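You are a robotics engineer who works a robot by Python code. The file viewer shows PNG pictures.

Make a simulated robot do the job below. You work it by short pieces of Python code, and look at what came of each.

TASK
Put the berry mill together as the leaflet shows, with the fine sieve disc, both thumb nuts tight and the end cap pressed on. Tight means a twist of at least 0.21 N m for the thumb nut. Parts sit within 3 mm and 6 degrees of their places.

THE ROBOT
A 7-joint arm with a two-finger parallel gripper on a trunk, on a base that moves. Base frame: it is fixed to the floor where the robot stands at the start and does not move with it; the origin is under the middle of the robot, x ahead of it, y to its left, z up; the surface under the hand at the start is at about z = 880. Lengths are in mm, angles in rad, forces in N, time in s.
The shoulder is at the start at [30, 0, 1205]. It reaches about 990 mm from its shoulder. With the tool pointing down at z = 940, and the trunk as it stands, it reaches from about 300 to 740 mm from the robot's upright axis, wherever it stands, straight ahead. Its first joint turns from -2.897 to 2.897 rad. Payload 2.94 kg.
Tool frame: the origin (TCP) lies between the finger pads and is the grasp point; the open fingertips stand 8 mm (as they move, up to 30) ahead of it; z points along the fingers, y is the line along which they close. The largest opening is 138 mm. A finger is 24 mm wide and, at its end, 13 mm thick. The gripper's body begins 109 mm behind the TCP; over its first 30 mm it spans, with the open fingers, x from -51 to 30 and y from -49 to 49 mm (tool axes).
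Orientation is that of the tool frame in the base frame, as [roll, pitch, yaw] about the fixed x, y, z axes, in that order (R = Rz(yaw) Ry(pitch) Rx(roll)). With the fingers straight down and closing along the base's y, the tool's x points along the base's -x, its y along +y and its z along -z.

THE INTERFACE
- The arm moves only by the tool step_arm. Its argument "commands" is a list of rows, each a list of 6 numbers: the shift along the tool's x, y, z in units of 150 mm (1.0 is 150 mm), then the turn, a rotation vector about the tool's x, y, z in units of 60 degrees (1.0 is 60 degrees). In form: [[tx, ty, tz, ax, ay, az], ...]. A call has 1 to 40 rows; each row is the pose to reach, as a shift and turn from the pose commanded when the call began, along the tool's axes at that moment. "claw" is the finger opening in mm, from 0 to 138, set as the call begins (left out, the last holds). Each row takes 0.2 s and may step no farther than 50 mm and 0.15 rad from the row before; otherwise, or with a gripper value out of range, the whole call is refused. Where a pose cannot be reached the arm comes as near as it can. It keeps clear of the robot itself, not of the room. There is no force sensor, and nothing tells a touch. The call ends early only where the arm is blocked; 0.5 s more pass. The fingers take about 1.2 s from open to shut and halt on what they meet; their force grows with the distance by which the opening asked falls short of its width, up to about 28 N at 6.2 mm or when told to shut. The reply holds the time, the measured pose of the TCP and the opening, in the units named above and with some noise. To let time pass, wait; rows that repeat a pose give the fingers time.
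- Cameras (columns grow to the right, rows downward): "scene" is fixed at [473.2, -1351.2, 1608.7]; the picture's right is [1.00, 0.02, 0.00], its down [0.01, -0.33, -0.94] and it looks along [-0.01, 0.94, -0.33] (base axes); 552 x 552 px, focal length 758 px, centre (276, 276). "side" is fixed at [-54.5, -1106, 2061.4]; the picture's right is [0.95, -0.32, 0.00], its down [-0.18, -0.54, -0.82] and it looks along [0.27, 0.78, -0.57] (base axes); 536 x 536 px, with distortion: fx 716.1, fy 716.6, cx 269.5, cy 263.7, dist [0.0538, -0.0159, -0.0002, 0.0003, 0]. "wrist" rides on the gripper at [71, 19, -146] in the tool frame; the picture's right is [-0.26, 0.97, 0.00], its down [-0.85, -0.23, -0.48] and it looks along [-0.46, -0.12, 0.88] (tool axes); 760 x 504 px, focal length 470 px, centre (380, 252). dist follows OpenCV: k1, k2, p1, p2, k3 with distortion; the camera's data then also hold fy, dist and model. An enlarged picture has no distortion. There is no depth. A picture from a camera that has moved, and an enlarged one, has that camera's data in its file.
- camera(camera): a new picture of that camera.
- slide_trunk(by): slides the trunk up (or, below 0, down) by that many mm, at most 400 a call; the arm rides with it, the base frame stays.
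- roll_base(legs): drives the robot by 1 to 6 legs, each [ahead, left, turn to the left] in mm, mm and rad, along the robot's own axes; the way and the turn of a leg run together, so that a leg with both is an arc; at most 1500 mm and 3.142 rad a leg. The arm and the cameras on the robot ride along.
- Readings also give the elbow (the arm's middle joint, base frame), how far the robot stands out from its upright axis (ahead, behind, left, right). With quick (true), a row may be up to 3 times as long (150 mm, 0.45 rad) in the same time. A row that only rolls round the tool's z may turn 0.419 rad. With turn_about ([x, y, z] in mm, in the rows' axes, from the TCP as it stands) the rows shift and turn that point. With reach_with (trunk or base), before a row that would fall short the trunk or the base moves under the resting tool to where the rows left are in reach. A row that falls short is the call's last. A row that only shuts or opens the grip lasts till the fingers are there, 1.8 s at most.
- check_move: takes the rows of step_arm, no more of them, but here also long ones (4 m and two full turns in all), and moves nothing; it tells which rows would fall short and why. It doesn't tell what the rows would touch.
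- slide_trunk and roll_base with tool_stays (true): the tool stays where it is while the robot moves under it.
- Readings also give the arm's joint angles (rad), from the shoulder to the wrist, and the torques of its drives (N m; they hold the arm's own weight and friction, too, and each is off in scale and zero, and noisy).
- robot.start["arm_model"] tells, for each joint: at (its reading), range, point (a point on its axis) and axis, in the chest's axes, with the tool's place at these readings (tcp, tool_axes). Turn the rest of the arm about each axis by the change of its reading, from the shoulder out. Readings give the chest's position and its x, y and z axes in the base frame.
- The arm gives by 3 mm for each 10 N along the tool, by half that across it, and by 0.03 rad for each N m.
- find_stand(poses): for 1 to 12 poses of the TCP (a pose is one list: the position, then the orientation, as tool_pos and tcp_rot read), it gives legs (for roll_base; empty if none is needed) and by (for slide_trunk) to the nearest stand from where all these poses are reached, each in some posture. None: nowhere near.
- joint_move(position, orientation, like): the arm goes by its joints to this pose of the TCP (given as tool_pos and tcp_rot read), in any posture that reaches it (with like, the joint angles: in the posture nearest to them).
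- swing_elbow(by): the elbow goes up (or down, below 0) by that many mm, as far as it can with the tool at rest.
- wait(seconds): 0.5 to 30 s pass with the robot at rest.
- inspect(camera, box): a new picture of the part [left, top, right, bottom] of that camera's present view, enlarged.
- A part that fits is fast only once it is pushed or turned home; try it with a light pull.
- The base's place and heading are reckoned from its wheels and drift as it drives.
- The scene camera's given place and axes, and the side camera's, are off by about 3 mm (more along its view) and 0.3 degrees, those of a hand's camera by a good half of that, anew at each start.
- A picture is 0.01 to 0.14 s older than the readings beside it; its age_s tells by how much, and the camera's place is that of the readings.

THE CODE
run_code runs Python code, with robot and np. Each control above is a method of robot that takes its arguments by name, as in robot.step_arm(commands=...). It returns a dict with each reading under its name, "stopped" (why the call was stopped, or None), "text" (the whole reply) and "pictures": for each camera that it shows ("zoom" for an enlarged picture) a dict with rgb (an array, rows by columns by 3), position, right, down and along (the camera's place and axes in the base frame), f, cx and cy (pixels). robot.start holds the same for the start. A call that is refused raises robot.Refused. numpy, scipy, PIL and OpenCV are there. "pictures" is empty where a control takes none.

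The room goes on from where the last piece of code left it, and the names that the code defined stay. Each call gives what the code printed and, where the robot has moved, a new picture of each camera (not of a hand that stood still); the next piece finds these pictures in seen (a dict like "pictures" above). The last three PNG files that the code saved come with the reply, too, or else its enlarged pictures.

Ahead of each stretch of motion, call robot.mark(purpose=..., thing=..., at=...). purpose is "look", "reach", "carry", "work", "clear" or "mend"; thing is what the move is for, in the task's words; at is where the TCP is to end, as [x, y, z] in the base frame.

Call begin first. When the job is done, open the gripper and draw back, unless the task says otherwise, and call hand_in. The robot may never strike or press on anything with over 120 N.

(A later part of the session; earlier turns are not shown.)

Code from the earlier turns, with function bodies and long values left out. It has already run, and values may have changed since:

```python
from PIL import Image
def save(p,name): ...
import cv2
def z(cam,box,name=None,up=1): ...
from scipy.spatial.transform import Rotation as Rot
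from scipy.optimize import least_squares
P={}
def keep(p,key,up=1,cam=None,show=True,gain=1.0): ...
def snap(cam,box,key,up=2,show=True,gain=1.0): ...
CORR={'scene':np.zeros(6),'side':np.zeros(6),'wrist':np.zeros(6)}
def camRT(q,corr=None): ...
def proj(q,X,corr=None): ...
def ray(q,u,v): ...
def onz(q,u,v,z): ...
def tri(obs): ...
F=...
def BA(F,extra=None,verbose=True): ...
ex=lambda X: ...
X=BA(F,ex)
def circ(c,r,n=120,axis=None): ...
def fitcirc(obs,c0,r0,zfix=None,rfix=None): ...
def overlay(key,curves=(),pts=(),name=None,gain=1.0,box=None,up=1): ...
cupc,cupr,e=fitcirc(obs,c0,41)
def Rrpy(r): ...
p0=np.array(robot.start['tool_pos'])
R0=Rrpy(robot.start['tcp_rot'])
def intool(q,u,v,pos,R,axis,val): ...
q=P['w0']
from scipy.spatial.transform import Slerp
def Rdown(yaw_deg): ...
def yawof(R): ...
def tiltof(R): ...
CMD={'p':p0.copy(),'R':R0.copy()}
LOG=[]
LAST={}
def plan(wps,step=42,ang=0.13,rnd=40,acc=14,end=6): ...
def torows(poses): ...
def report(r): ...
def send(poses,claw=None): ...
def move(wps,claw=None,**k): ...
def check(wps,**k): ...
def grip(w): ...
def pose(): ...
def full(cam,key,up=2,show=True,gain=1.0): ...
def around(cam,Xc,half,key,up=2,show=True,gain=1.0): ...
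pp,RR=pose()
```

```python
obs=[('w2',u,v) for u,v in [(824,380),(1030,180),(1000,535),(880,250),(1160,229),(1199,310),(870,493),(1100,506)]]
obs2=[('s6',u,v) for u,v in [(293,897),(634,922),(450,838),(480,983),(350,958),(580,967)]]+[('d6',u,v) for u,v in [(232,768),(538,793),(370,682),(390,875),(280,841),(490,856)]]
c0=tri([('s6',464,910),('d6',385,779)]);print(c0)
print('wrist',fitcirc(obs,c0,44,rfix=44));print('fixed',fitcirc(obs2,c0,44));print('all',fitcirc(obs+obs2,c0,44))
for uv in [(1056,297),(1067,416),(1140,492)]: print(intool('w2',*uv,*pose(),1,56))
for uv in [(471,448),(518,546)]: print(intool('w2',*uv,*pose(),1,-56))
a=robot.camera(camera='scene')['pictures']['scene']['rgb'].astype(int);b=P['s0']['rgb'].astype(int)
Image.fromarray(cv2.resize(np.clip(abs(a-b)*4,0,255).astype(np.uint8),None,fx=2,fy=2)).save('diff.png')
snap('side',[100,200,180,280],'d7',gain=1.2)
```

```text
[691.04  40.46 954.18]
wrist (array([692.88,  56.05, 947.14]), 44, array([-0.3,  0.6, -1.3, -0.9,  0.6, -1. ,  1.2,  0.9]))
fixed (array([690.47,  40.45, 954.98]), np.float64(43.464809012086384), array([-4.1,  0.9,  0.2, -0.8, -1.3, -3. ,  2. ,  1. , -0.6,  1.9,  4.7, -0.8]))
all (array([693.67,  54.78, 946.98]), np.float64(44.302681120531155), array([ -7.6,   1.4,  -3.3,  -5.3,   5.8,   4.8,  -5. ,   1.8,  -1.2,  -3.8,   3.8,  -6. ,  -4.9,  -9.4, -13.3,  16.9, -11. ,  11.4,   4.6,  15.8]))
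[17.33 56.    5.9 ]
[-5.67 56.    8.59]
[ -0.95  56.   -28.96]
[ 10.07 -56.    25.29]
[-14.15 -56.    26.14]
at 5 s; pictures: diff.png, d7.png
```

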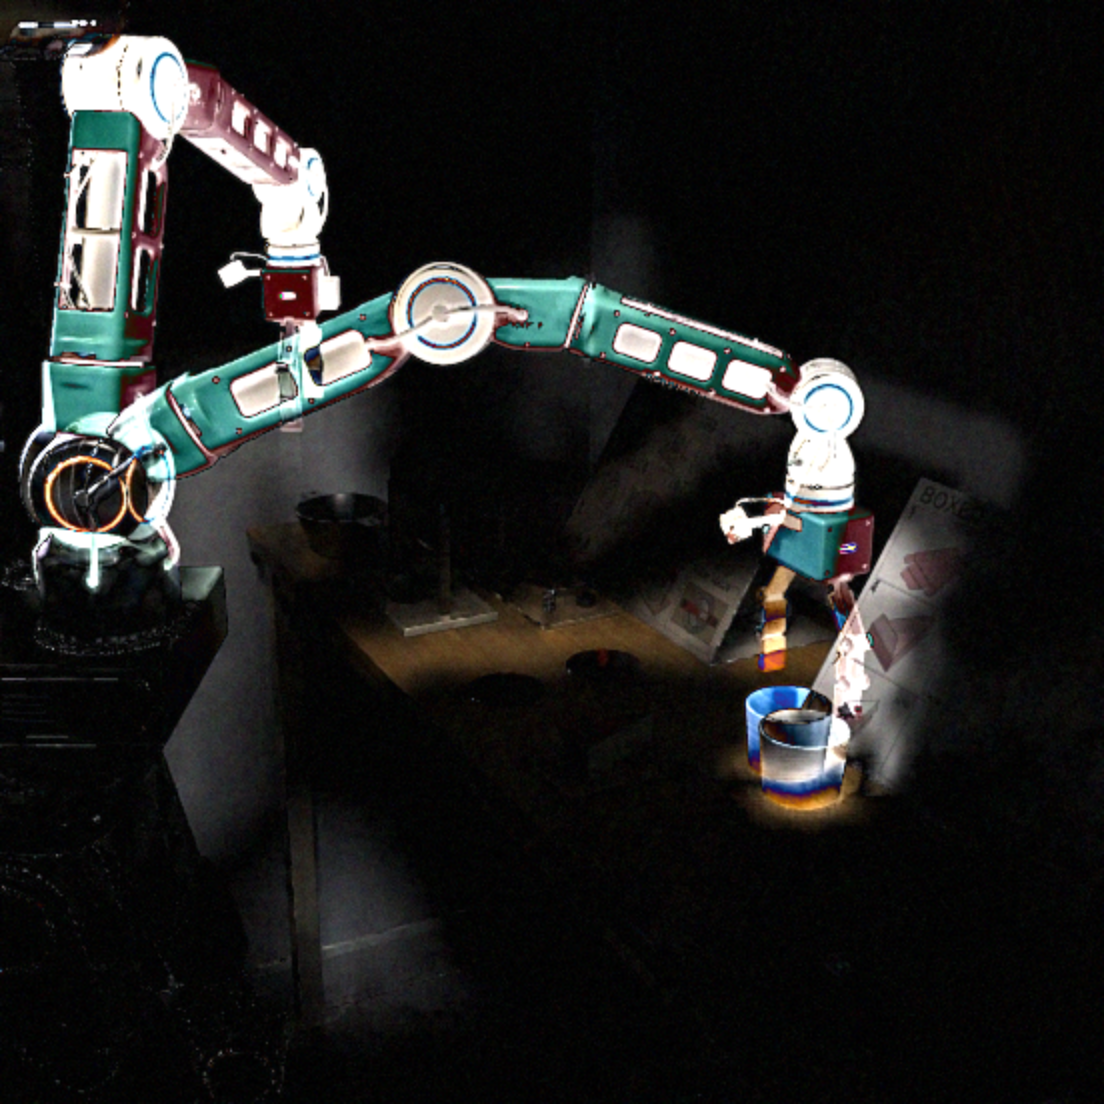

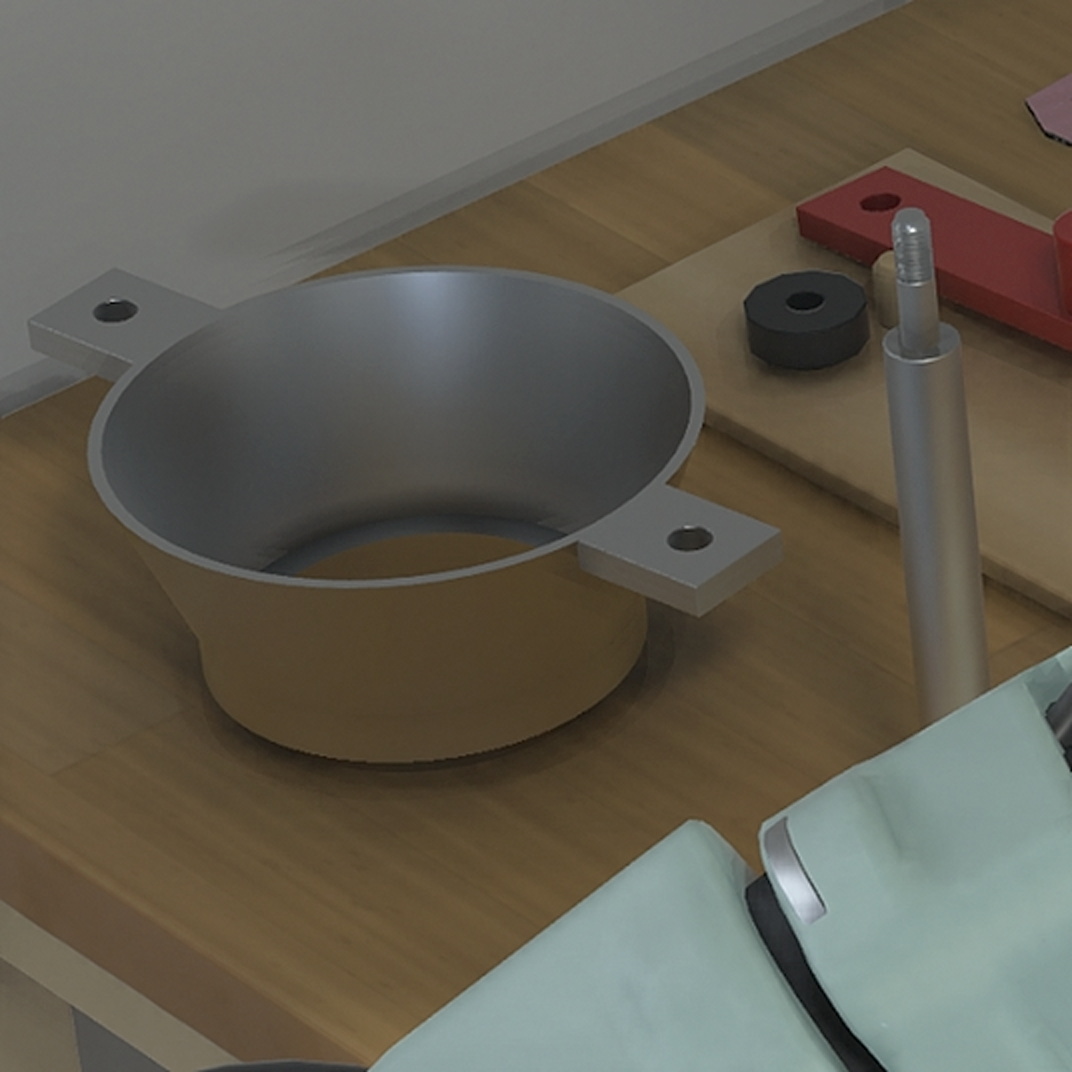

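```python
EP=0   # 0: before the base rolls, 1: after
CORR['T']=np.zeros(3)
for q in P.values(): q.setdefault('ep',0)
def Tmat(corr):
    t=corr['T']; Rz=Rot.from_rotvec([0,0,t[2]/1000]).as_matrix(); piv=np.array([271.,514,0])
    return Rz,piv-Rz@piv+[t[0],t[1],0]
def pkey(q): return tuple(np.round(q['pose'][0],2))+tuple(np.round(q['pose'][1][:,0],4)) if 'pose' in q else None
def toolpose(q,corr=None):
    corr=corr or CORR; p,R=q['pose']; e=corr.get(pkey(q))
    if e is not None: p=p+e[:3]; R=Rot.from_rotvec(e[3:]/1000).as_matrix()@R
    if q.get('ep',EP)<EP: Rz,tt=Tmat(corr); p=Rz@p+tt; R=Rz@R
    return p,R
def camRT(q,corr=None):
    corr=corr or CORR; c=corr[q['cam']]
    if '_R' not in q:
        u,_,vt=np.linalg.svd(np.array([q['right'],q['down'],q['along']],float).T); q['_R']=u@vt
    R=q['_R']; t=np.array(q['position'],float)+R@c[:3]; R=R@Rot.from_rotvec(c[3:]/1000).as_matrix()
    if q['cam']=='wrist':
        e=corr.get(pkey(q))
        if e is not None:
            dR=Rot.from_rotvec(e[3:]/1000).as_matrix(); p=q['pose'][0]; t=p+e[:3]+dR@(t-p); R=dR@R
    if EP>0 and (q['cam']!='wrist' or q.get('ep',EP)<EP):
        Rz,tt=Tmat(corr); t=Rz@t+tt; R=Rz@R
    return R,t
_keep0=keep
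def keep(p,key,up=1,cam=None,show=True,gain=1.0):
    q=_keep0(p,key,up,cam,show,gain); q['ep']=EP
    if LAST: q['pose']=pose()
    return q
G={'scTL':[('s5',341,287),('s6',623,218),('d6',703,334)],
   'scTR':[('s5',525,287),('d5',432,206),('s6',772,193),('d6',792,268)],
   'scBL':[('s5',354,470),('s6',612,391),('d6',680,466)],
   'scBR':[('s5',537,470),('d5',448,365),('s6',760,364),('d6',769,398)],
   'led':[('s5',411,380),('d5',324,305),('s6',671,298),('d6',723,379)],
   # knuckle pins (+x face) at this opening
   'kR1':[('w2',1391,456),('d6',302,457),('s6',346,477)],'kR2':[('w2',1218,338),('d6',291,574),('s6',341,628)],
   'kL1':[('w2',193,730),('d6',739,684),('s6',684,680)],'kL2':[('w2',330,558),('d6',713,797),('s6',672,835)]}
C={'cup':([693,55,947,44],obs+obs2)}
F['logo']=[('w2',1019,610),('d6',536,694)]
F['earF']=[('s3',304,396),('d7',115,310)]
F['earN'].append(('d7',689,538))
F['brF']=[('d1',223,55),('d7',880,202)]
del F['brF']
SIG={'scene':[3,3,5,4,4,4],'side':[3,3,5,4,4,4],'wrist':[1.5,1.5,2,2.2,2.2,2.2],'T':[15,15,20]}
XS={}
def BA(extra=None,verbose=True,ps=(.3,1.0),only=None):
    keys=sorted({o[0] for D in (F,G) for v in D.values() for o in v}|{o[0] for v in C.values() for o in v[1]})
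    pk=list({pkey(P[k]) for k in keys if P[k]['cam']=='wrist'}|{pkey(P[o[0]]) for v in G.values() for o in v})
    blocks=[(c,CORR[c]) for c in SIG]+[(k,CORR.get(k,np.zeros(6))) for k in pk]
    for n in F: blocks.append((n,tri(F[n])))
    for n in G:
        A=np.zeros((3,3));b=np.zeros(3)
        for k,u,v in G[n]:
            p,R=toolpose(P[k]); t,d=ray(k,u,v); t=(t-p)@R; d=d@R; M=np.eye(3)-np.outer(d,d);A+=M;b+=M@t
        blocks.append((n,np.linalg.solve(A,b)))
    for n in C: blocks.append((n,XS.get(n,np.array(C[n][0],float))))
    idx={};i=0
    for n,v in blocks: idx[n]=slice(i,i+len(v)); i+=len(v)
    def res(x,detail=False):
        V={n:x[s] for n,s in idx.items()}; cam={k:camRT(P[k],V) for k in keys}; out={}
        def pr(k,Y):
            R,t=cam[k];q=P[k];Y=(Y-t)@R; return np.array([q['cx']+q['f']*Y[0]/Y[2],q['cy']+q['f']*Y[1]/Y[2]])
        tp={}
        for n in F: out[n]=np.concatenate([pr(k,V[n])-[u,v] for k,u,v in F[n]])/1.5
        for n in G:
            r=[]
            for k,u,v in G[n]:
                if k not in tp: tp[k]=toolpose(P[k],V)
                r.append(pr(k,tp[k][0]+tp[k][1]@V[n])-[u,v])
            out[n]=np.concatenate(r)/1.5
        for n in C:
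            c=V[n]; r=[]
            for k,u,v in C[n][1]:
                R,t=cam[k];q=P[k]; d=R@[(u-q['cx'])/q['f'],(v-q['cy'])/q['f'],1]; Y=t+d*(c[2]-t[2])/d[2]
                e=Y-c[:3]; e/=np.linalg.norm(e); Y=c[:3]+c[3]*e; a=pr(k,Y); tg=pr(k,Y+.1*np.array([-e[1],e[0],0]))-a; tg/=np.linalg.norm(tg)
                r.append(tg[0]*(v-a[1])-tg[1]*(u-a[0]))
            out[n]=np.array(r)/2
        for c in SIG: out[c]=V[c]/SIG[c]
        for k in pk: out[k]=V[k]/np.repeat(ps,3)
        if extra: out['extra']=np.array(extra(V))
        return (V,out) if detail else np.concatenate(list(out.values()))
    s=least_squares(res,np.concatenate([v for _,v in blocks]),loss='soft_l1',f_scale=2,max_nfev=25,x_scale='jac')
    V,out=res(s.x,True)
    for c in list(SIG)+pk: CORR[c]=V[c].copy()
    for n in list(F)+list(G)+list(C): XS[n]=V[n].copy()
    if verbose:
        for c in SIG: print(c,V[c])
        for k in pk: print('pose',[float(a) for a in k[:3]],V[k])
        for n in list(F)+list(G)+list(C):
            if only is None or n in only or abs(out[n]).max()>2.5: print(n,V[n],'maxres %.1f'%(1.5*abs(out[n]).max()))
        if extra: print(out['extra'])
    return XS
ex2=lambda X:ex(X)+[(X['earN'][2]-X['earF'][2])/.2,(X['scTL'][0]+X['scTR'][0])/.5,(X['scBL'][0]+X['scBR'][0])/.5]
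X=BA(ex2)
```

```text
scene [-0.44 -1.4   3.39 -2.77  0.19  2.74]
side [-0.24  1.45  4.57  1.71 -0.26 -0.48]
wrist [-0.8   0.71  0.13  2.2   0.87 -0.17]
T [-0.  0. -0.]
pose [701.0, -3.8, 1010.8] [ 0.05 -0.04 -0.04 -0.76  0.27 -0.24]
pose [146.0, 429.6, 1166.5] [-0.04  0.02  0.05  0.88 -0.22  0.37]
shA [ 310.09  437.82 1024.24] maxres 1.0
shB [ 232.13  589.11 1024.16] maxres 0.7
tipA [ 310.08  437.69 1054.43] maxres 1.4
tipB [ 232.1   589.11 1054.43] maxres 0.1
earN [189.97 658.87 942.54] maxres 1.5
nutN [489.13 483.59 899.68] maxres 0.4
crankH [454.83 548.07 899.57] maxres 0.4
blackpin [395.37 240.05 898.84] maxres 0.7
ring [271.05 513.68 899.64] maxres 4.2
padtip [372.09 636.44 985.93] maxres 0.8
brN [351.28 716.31 910.65] maxres 0.3
brC [311.1  793.16 922.86] maxres 0.3
nutF [244.64 819.41 899.68] maxres 0.1
cap [318.32 680.1  899.22] maxres 1.1
redpin [508.72 310.3  898.78] maxres 0.4
spring [441.75 468.14 910.  ] maxres 1.2
logo [767.5   87.43 929.55] maxres 0.2
earF [ 86.93 794.13 942.5 ] maxres 0.7
scTL [  20.98  -45.4  -162.6 ] maxres 1.0
scTR [ -20.99  -45.37 -162.37] maxres 1.0
scBL [  21.05  -45.48 -120.6 ] maxres 0.3
scBR [ -20.98  -45.53 -120.49] maxres 0.7
led [   6.41  -45.83 -141.19] maxres 0.8
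kR1 [ 13.75  72.01 -57.11] maxres 2.8
kR2 [ 12.98  71.52 -16.28] maxres 0.9
kL1 [ 12.62 -68.84 -56.04] maxres 1.1
kL2 [ 12.63 -67.75 -16.23] maxres 1.1
cup [692.77  54.35 948.6   43.65] maxres 12.0
[ 0.38  0.    0.03  0.44  0.11 -0.01 -0.01 -0.15  0.15 -0.54  0.2  -0.02  0.12]
at 5 s; pictures: none, as the robot has not moved
```

```python
HIST=[(p0.copy(),R0.copy(),p0.copy(),R0.copy())]
def sync(add=True,n=8):
    if add: HIST.append((CMD['p'].copy(),CMD['R'].copy(),*pose()))
    H=HIST[-n:]; c=CMD['p'].copy()
    def res(x):
        dR=Rot.from_rotvec(x[3:]/1000).as_matrix()
        return np.concatenate([np.r_[(c+x[:3]+dR@(a-c)-p)/.5,Rot.from_matrix(dR@A@R.T).as_rotvec()*1000/3] for a,A,p,R in H])
    x=least_squares(res,np.zeros(6)).x; dR=Rot.from_rotvec(x[3:]/1000).as_matrix()
    for i,(a,A,p,R) in enumerate(HIST): HIST[i]=(c+x[:3]+dR@(a-c),dR@A,p,R)
    CMD['p']=c+x[:3]; CMD['R']=dR@CMD['R']; print('sync',x)
sync()
Rg=Rdown(207); g=np.array([692.8,54.6,955])-1.0*Rg[:,1]
robot.mark(purpose='reach',thing='beaker',at=g.tolist())
move([([*g[:2],1003],Rg),(g,Rg)],step=25,rnd=20)
sync()
full('wrist','w3',show=False)
grip(0)
full('wrist','w4')
```

```text
sync [-0.25 -1.97  0.8  -0.3  -1.22 -2.52]
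t 6.2 stop None pos [692.5  55.9 953.8] yaw 207.25 tilt [1.51 1.44] w 112.0 | err [-0.75  2.19 -1.2 ] [ 1.44 -1.51  4.35]
   q [-0.17  1.09 -0.19  0.93  0.19  1.14 -0.48] tau [  0.26 -26.75  -1.99  -9.25   0.07  -0.24  -0.08] chest [-0.1, 0.4, 1204.3]
sync [-0.19  1.   -0.59  1.09  0.4   0.96]
t 7.3 stop None pos [694.   55.  953.5] yaw 207.25 tilt [2.05 0.39] w 86.3 | err [ 0.93  0.29 -0.91] [-0.71 -2.46  3.39]
   q [-0.17  1.09 -0.19  0.92  0.19  1.14 -0.48] tau [ -0.52 -26.79  -1.59 -10.14   0.06  -0.14  -0.08] chest [-0.1, 0.4, 1204.2]
at 7 s; pictures: scene, wrist, side, w4.png
```

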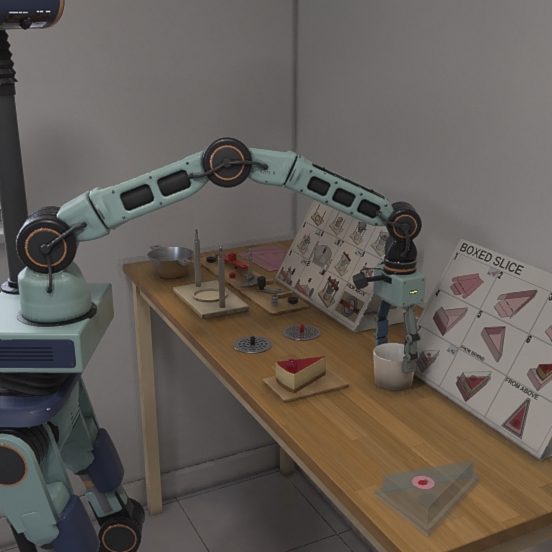

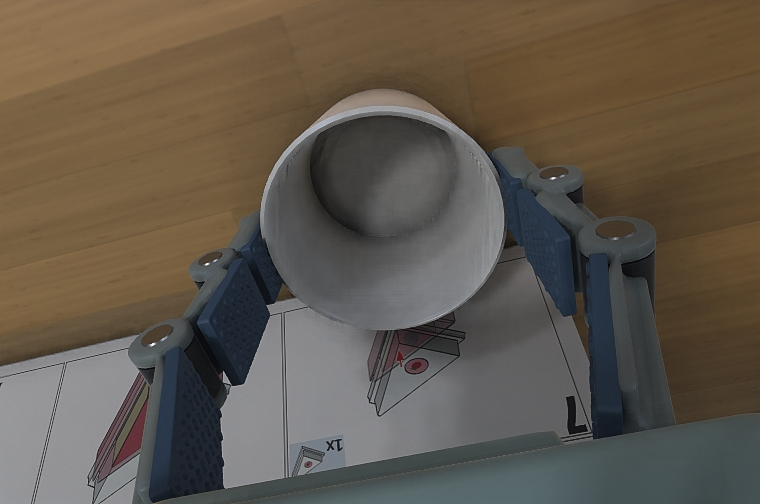

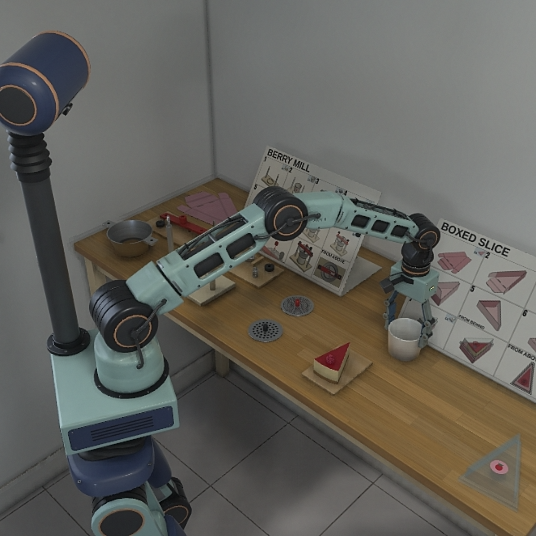

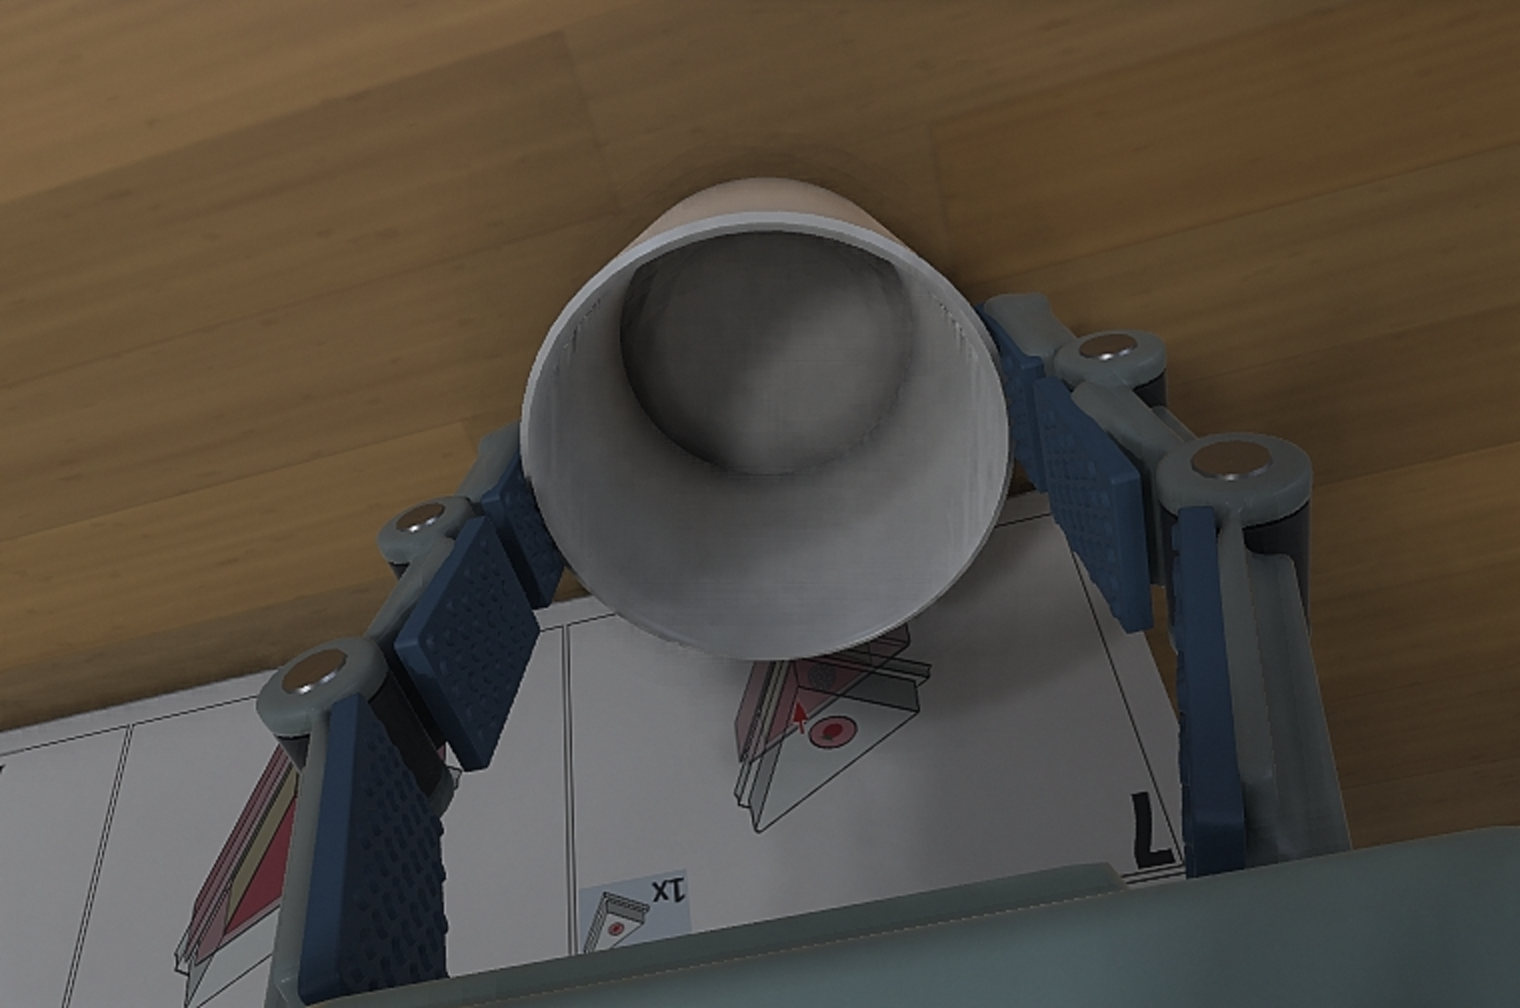

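```python
from scipy.ndimage import map_coordinates, gaussian_filter
def edges(key,pts,closed=True,search=8,sign=0,minG=1.5,sm=1.2):
    """strongest edge along the normal of projected curve pts; returns idx, uv, normal"""
    q=P[key]
    if '_g' not in q: q['_g']=np.stack([gaussian_filter(q['rgb'][...,i].astype(np.float32),sm) for i in range(3)],-1)
    uv=proj(q,pts); t=np.roll(uv,-1,0)-np.roll(uv,1,0) if closed else np.gradient(uv,axis=0)
    t/=np.linalg.norm(t,axis=1)[:,None]; n=np.c_[t[:,1],-t[:,0]]
    if closed and np.mean(np.sum(n*(uv-uv.mean(0)),1))<0: n=-n
    s=np.arange(-search,search+.01,.25); out=[];H,W=q['rgb'].shape[:2]
    for i in range(len(uv)):
        xy=uv[i]+s[:,None]*n[i]-.5
        if xy.min()<1 or xy[:,0].max()>W-2 or xy[:,1].max()>H-2: continue
        pr=np.stack([np.mean([map_coordinates(q['_g'][...,c],[xy[:,1]+o*t[i,1],xy[:,0]+o*t[i,0]],order=1) for o in (-1.5,0,1.5)],0) for c in range(3)],-1)
        gr=np.gradient(gaussian_filter(pr,(2,0)),axis=0)*4
        gm=np.linalg.norm(gr,axis=1)/1.73 if sign==0 else sign*gr.mean(1)
        j=gm.argmax()
        if gm[j]>minG and 1<j<len(s)-2: out.append((i,uv[i]+s[j]*n[i],n[i]))
    return out
def refine(keys,c,r,free='xyz',axis=None,search=(10,4),sign=0,arc=None,n=90,show=True):
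    if isinstance(keys,str): keys=[keys]
    x=np.r_[c,r].astype(float); fi=['xyzr'.index(f) for f in free]
    for sr in search:
        E={k:[e for e in edges(k,circ(x[:3],x[3],n,axis),search=sr,sign=sign) if arc is None or arc(k,e)] for k in keys}
        def res(y):
            w=x.copy();w[fi]=y; o=[]
            for k in keys:
                uv=proj(k,circ(w[:3],w[3],n,axis)); o+=[(uv[i]-p)@nn for i,p,nn in E[k]]
            return np.array(o)
        s=least_squares(res,x[fi],loss='cauchy',f_scale=1.0,diff_step=1e-6); x[fi]=s.x
    if show: print('refine',keys,x,'n',len(s.fun),'inl',int((abs(s.fun)<1.5).sum()),'med %.2f'%np.median(abs(s.fun)))
    return x[:3],x[3]
def totool(key,Xw):
    p,R=toolpose(P[key]); return (np.asarray(Xw)-p)@R
c2,r2=refine('w2',XS['cup'][:3],44,'xyz',sign=-1)
c3,r3=refine('w3',XS['cup'][:3],44,'xyz',sign=-1)
c23,r23=refine(['w2','w3'],XS['cup'][:3],44,'xyzr',sign=-1)
c4,r4=refine('w4',c3,44,'xyz',sign=-1,search=(14,4)); cup_t=totool('w4',c4); print('in tool',cup_t)
ring=XS['ring'].copy()
Rp=Rdown(297.3)
tgt=np.array([ring[0],ring[1],892+68.5])-Rp@cup_t; print(tgt)
check([([690,60,1010],Rg),([480,290,1075],Rdown(250)),([*(tgt[:2]+[110,-20]),1085],Rdown(290)),([*tgt[:2],1085],Rp),([*tgt[:2],995],Rp)],rnd=50)
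```

```text
refine ['w2'] [693.21  55.22 947.38  44.  ] n 78 inl 73 med 0.23
refine ['w3'] [692.87  58.71 947.67  44.  ] n 89 inl 73 med 0.25
refine ['w2', 'w3'] [694.28  56.44 944.01  44.73] n 106 inl 80 med 0.27
refine ['w4'] [693.48  56.06 947.39  44.  ] n 81 inl 65 med 0.28
in tool [-0.01  1.19  6.11]
[272.11 514.22 966.61]
21 rows: every row is in reach
at 7 s; pictures: scene, wrist, side
```

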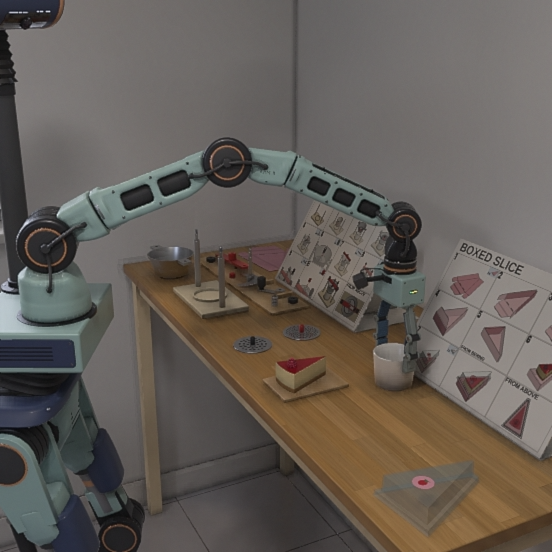

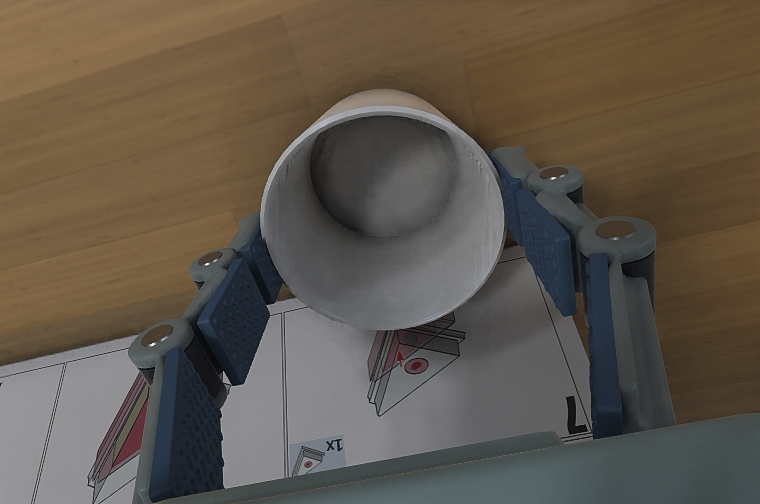

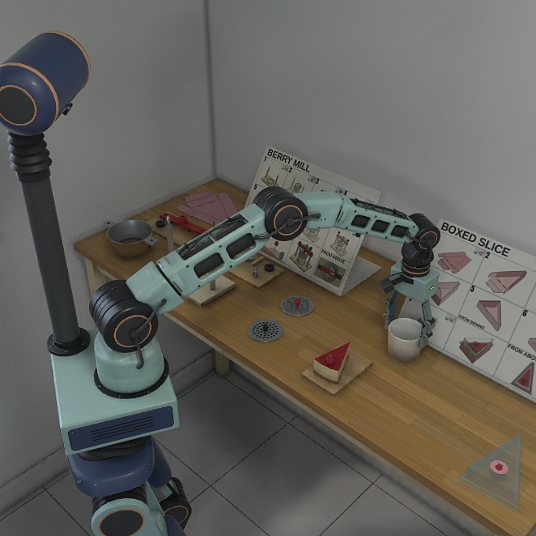

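```python
for k in ['w0','w1','w2','w3','w4']:
    q=P[k];p,R=q['pose']; print(k,(q['position']-p)@R, (np.array([q['right'],q['along']])@R*1000).ravel(),q['age_s'])
print(proj('w3',XS['logo']),proj('w4',XS['logo']))
overlay('w3',[circ(c2,44)],[XS['logo']])
```

```text
w0 [  71.59   18.73 -146.11] [-261.74  965.08   -0.74 -459.19 -123.79  879.74] 0.033
w1 [  71.59   18.73 -146.11] [-261.74  965.08   -0.74 -459.19 -123.79  879.74] 0.033
w2 [  71.9    20.8  -144.95] [-261.74  965.13    1.   -460.85 -125.9   878.48] 0.049
w3 [  70.77   19.36 -145.13] [-263.64  964.65   -0.2  -456.57 -124.65  880.94] 0.037
w4 [  71.53   19.47 -145.55] [-261.28  965.3    -1.65 -458.01 -122.55  880.39] 0.05
[827.12 735.32] [830.11 732.3 ]
at 7 s; pictures: w3.png
```

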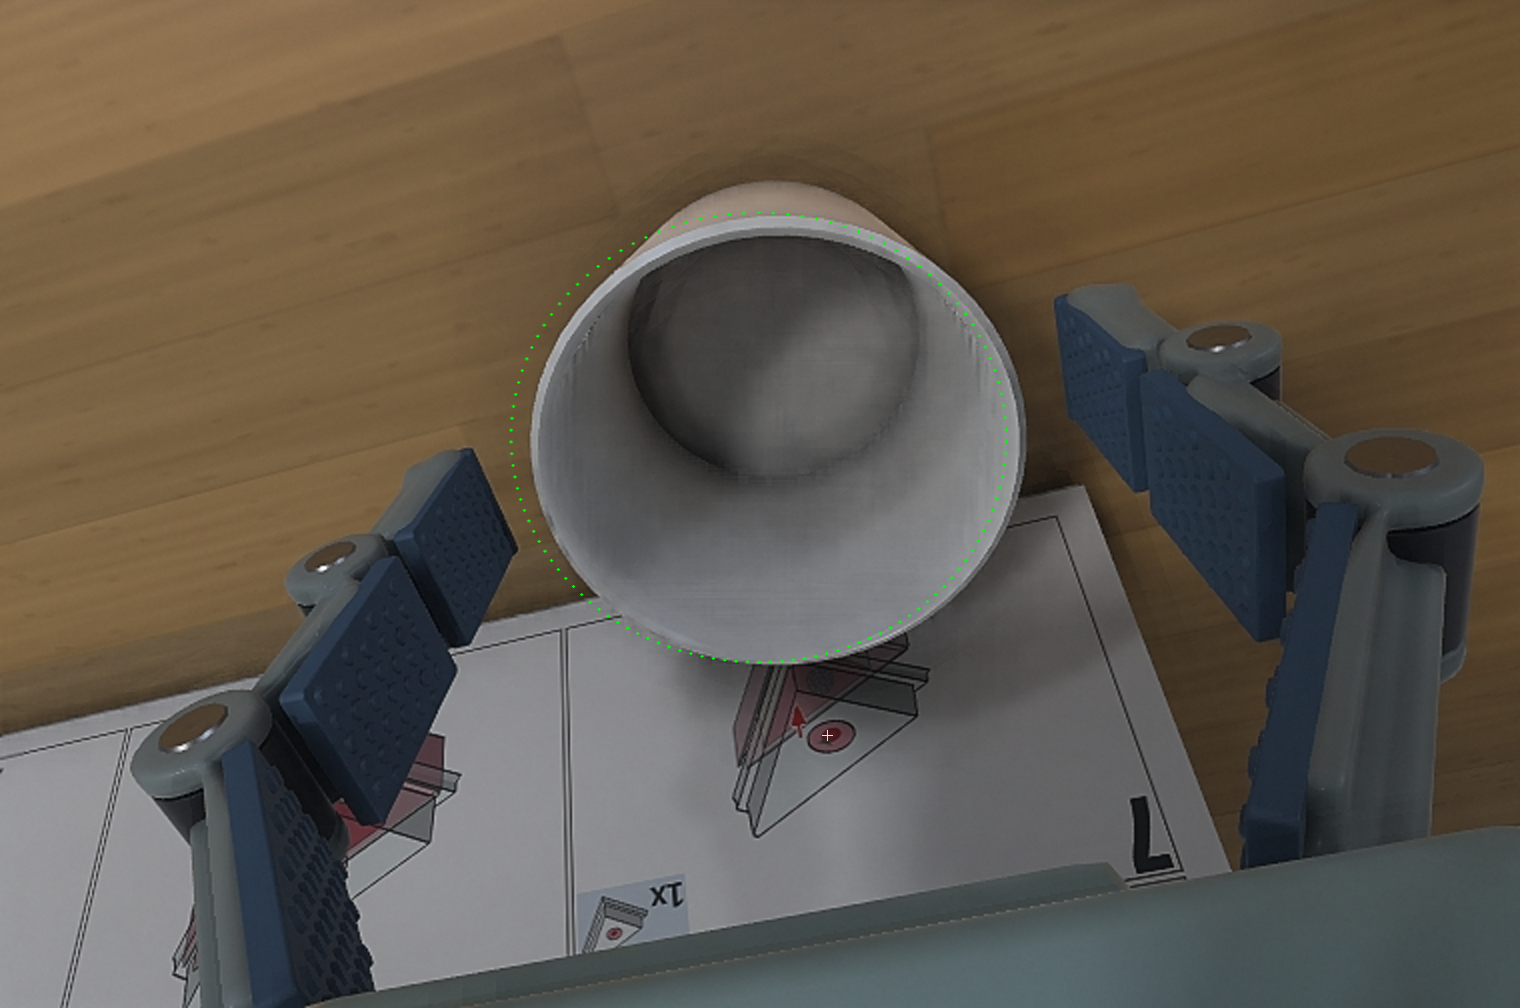

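```python
print(P['w4']['position'],P['w4']['along']*1000,P['w4']['right']*1000)
print(seen['wrist']['position'],seen['wrist']['along']*1000,seen['wrist']['right']*1000)
del C['cup']; XS.pop('cup')
robot.mark(purpose='carry',thing='beaker',at=tgt.tolist())
move([([690,58,1020],Rg),([370,405,1150],Rdown(275)),([*tgt[:2],1150],Rp),([*tgt[:2],990],Rp)],rnd=45)
sync()
full('wrist','w5')
around('scene',ring+[0,0,50],50,'s8');around('side',ring+[0,0,50],50,'d8')
q=P['w5'];p,R=q['pose']; print((q['position']-p)@R, (np.array([q['right'],q['along']])@R*1000).ravel(),q['age_s'])
```

```text
[ 621.2   39.5 1098.9] [ 465.1  101.1 -879.4] [-209.7  977.8    1.6]
[ 621.2   39.5 1098.9] [ 465.1  101.1 -879.4] [-209.7  977.8    1.6]
t 12.3 stop None pos [272.3 515.3 990. ] yaw 297.09 tilt [-4.59  3.27] w 86.3 | err [0.19 1.08 0.  ] [ 3.26  4.59 -3.67]
   q [-1.    0.75  0.2   1.48 -0.16  0.93 -0.81] tau [  0.44 -22.64   1.42  -9.73   0.02  -0.08  -0.07] chest [0.3, 0.7, 1203.9]
sync [ 0.23  0.41  0.13  0.53 -0.04 -0.68]
[  71.44   21.57 -145.6 ] [-260.28  965.61    1.   -458.71 -124.59  879.78] 0.049
at 12 s; pictures: scene, wrist, side, w5.png, s8.png, d8.png
```

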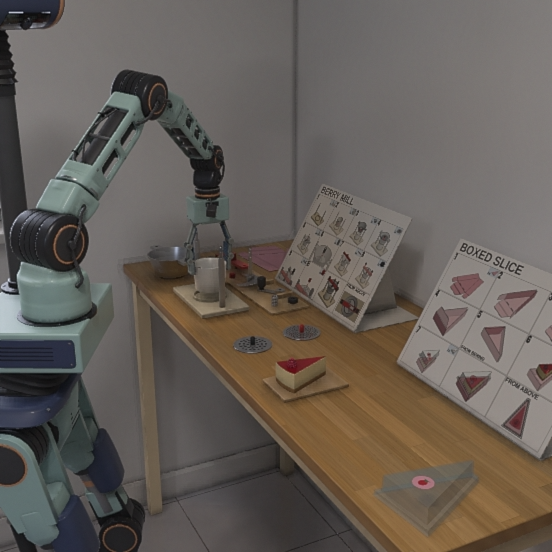

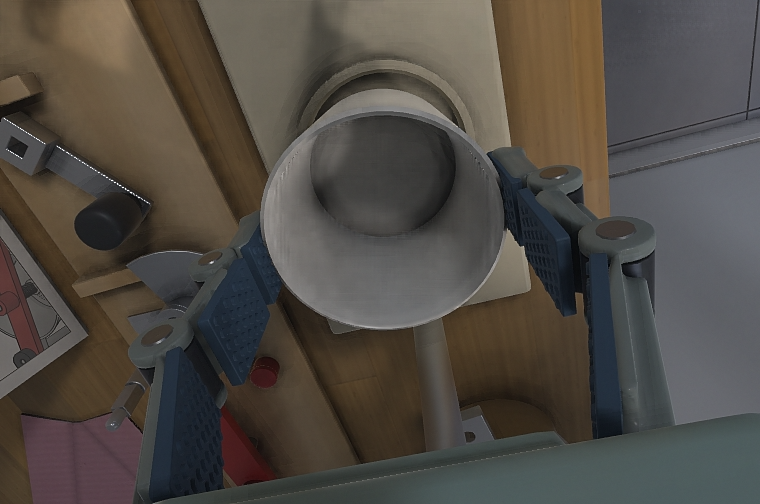

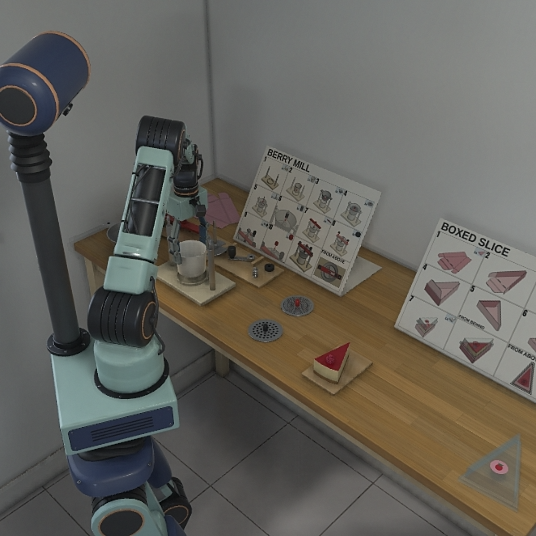

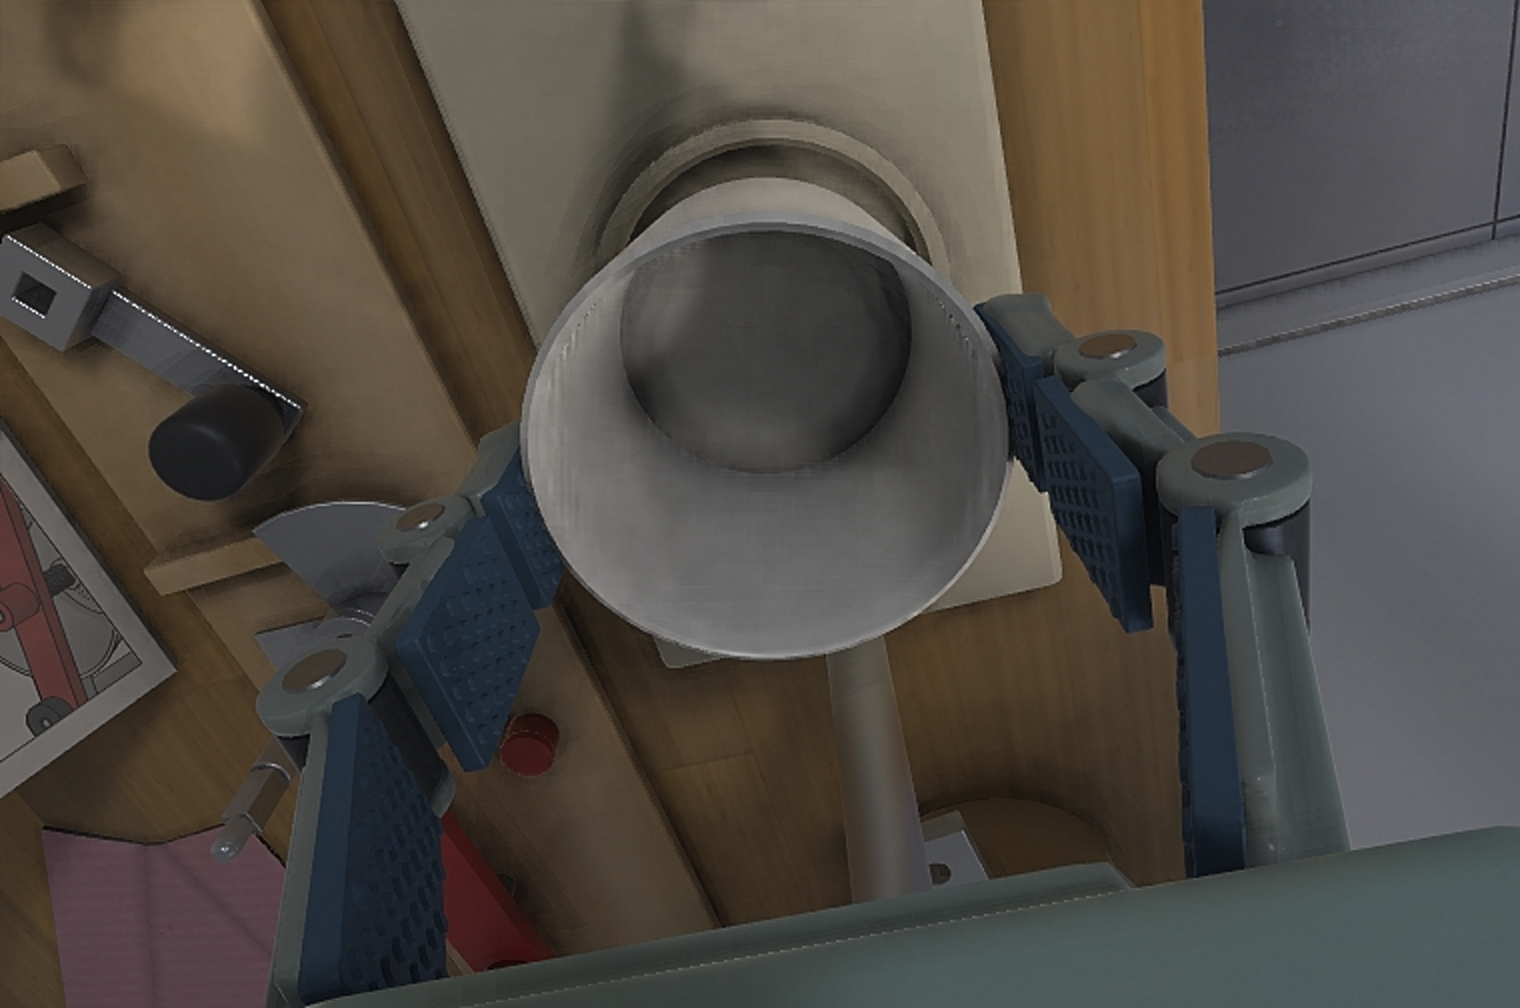

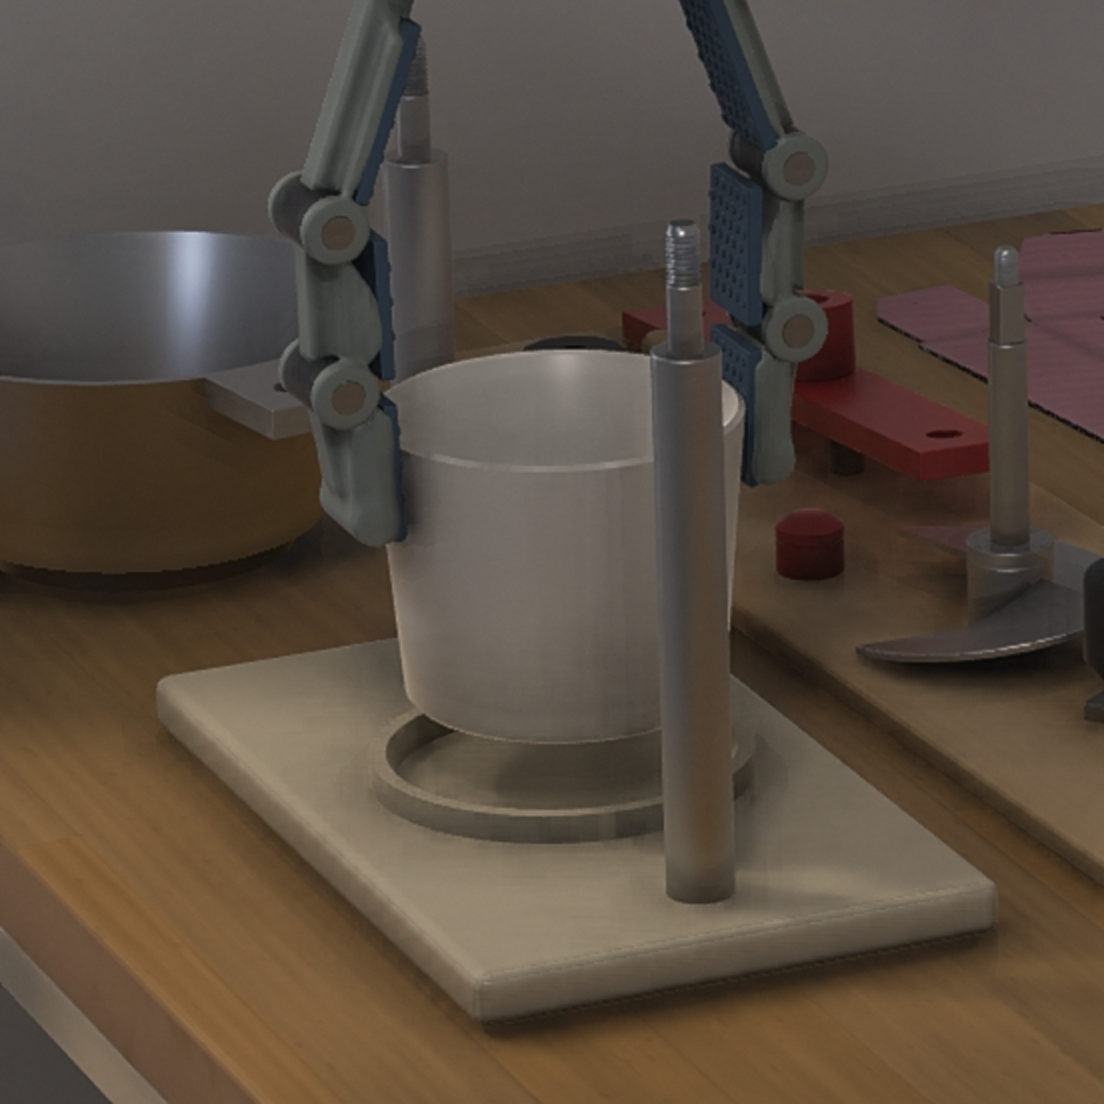

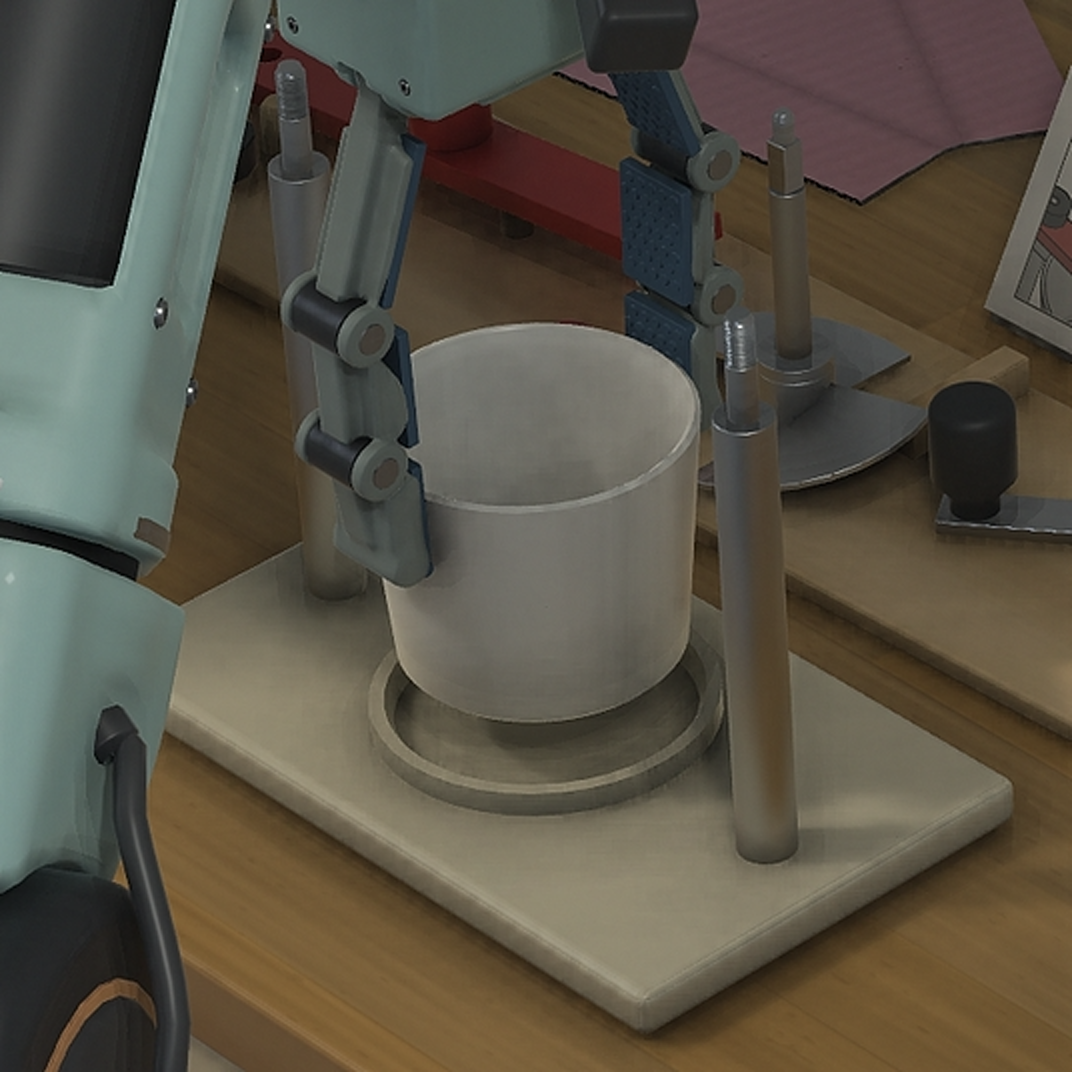

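```python
Mp=np.array([71.3,19.3,-145.6]); _r=np.array([-.2617,.9651,0]);_a=np.array([-.4587,-.1243,.8799]);_r/=np.linalg.norm(_r);_a-=_r*(_a@_r);_a/=np.linalg.norm(_a)
MR=np.c_[_r,np.cross(_a,_r),_a]
def pose_of(q):
    u,_,vt=np.linalg.svd(np.array([q['right'],q['down'],q['along']],float).T); R=u@vt@MR.T
    return np.array(q['position'])-R@Mp,R
def pose(): return pose_of(robot.camera(camera='wrist')['pictures']['wrist'])
for w,others in {'w0':['w1','s5','d5'],'w2':['s6','d6'],'w3':[],'w4':[],'w5':['s8','d8']}.items():
    ps=pose_of(P[w]); print(w,ps[0],'%.2f'%yawof(ps[1]),tiltof(ps[1]))
    for k in [w]+others: P[k]['pose']=ps
print('cmd',CMD['p'],yawof(CMD['R']),tiltof(CMD['R']))
F['crankH'].append(('w5',34,295));F['earN'].append(('w5',939,874));F['padtip'].append(('w5',224,851));F['cap'].append(('w5',527,750))
F['logo']+=[('w3',831,736),('w4',832,732)]
G.update({'k5R1':[('w5',1231,460),('s8',339,232),('d8',372,338)],'k5R2':[('w5',1108,346),('s8',347,398),('d8',387,473)],
 'k5L1':[('w5',315,670),('s8',798,168),('d8',719,163)],'k5L2':[('w5',420,518),('s8',798,330),('d8',723,300)]})
X=BA(ex2,ps=(.15,.5))
```

```text
w0 [ 145.79  429.11 1167.03] 179.56 [ 3.71 18.21]
w2 [ 700.22   -2.79 1010.36] 206.73 [1.81 1.9 ]
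w3 [692.66  56.01 953.17] 207.13 [-0.68  1.17]
w4 [693.49  55.27 953.36] 207.27 [0.52 1.73]
w5 [270.38 514.17 990.02] 297.17 [-3.63  3.62]
cmd [272.34 514.63 990.13] 297.26111785868284 [0.04 0.53]
scene [ 0.34 -1.32  0.31 -2.96 -0.61  3.  ]
side [ 0.49  1.28  1.64  0.98 -0.51 -0.39]
wrist [-2.33  0.08 -0.07  0.41 -0.51  0.48]
T [ 0. -0.  0.]
pose [145.79, 429.11, 1167.03] [-0.06  0.01  0.02 -0.07 -0.07  0.08]
pose [270.38, 514.17, 990.02] [ 0.06 -0.02 -0.02  0.07  0.04 -0.08]
pose [700.22, -2.79, 1010.36] [ 0.02  0.03  0.02  0.08  0.04 -0.07]
pose [693.49, 55.27, 953.36] [-0.    0.03  0.    0.01 -0.    0.02]
pose [692.66, 56.01, 953.17] [-0.01 -0.04 -0.02 -0.02  0.02 -0.03]
shA [ 309.38  435.56 1024.57] maxres 1.3
shB [ 231.35  586.52 1024.53] maxres 0.7
tipA [ 309.38  435.45 1054.75] maxres 1.1
tipB [ 231.32  586.52 1054.82] maxres 0.4
earN [189.09 655.72 943.24] maxres 2.3
nutN [488.38 480.72 900.19] maxres 0.4
crankH [454.15 545.73 899.88] maxres 1.6
blackpin [394.73 237.34 899.31] maxres 0.8
ring [270.27 511.21 899.97] maxres 3.6
padtip [371.28 633.63 986.3 ] maxres 1.4
brN [350.38 712.99 911.3 ] maxres 0.2
brC [310.16 789.69 923.54] maxres 0.2
nutF [243.7  816.26 900.2 ] maxres 0.3
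cap [317.52 674.27 900.89] maxres 3.1
redpin [508.06 307.52 899.25] maxres 0.6
spring [441.03 465.41 910.43] maxres 1.4
logo [768.47  86.49 928.42] maxres 1.0
earF [ 86.02 790.76 943.21] maxres 0.5
scTL [  21.01  -48.51 -163.06] maxres 0.6
scTR [ -20.82  -48.51 -162.83] maxres 0.6
scBL [  21.14  -48.48 -120.99] maxres 0.5
scBR [ -20.77  -48.55 -120.89] maxres 0.9
led [   6.64  -48.93 -141.68] maxres 0.5
kR1 [ 14.31  69.06 -57.76] maxres 2.0
kR2 [ 13.54  68.66 -16.78] maxres 0.2
kL1 [ 13.12 -71.86 -56.35] maxres 1.0
kL2 [ 13.23 -70.71 -16.54] maxres 0.6
k5R1 [ 13.56  56.21 -49.94] maxres 0.6
k5R2 [13.48 55.45 -9.66] maxres 1.7
k5L1 [ 13.52 -58.02 -49.73] maxres 1.1
k5L2 [ 13.26 -57.33  -9.49] maxres 1.7
[ 0.21 -0.22  0.01  0.36  0.09 -0.02 -0.07 -0.16  0.24 -0.43  0.14  0.37  0.74]
at 12 s; pictures: none, as the robot has not moved
```

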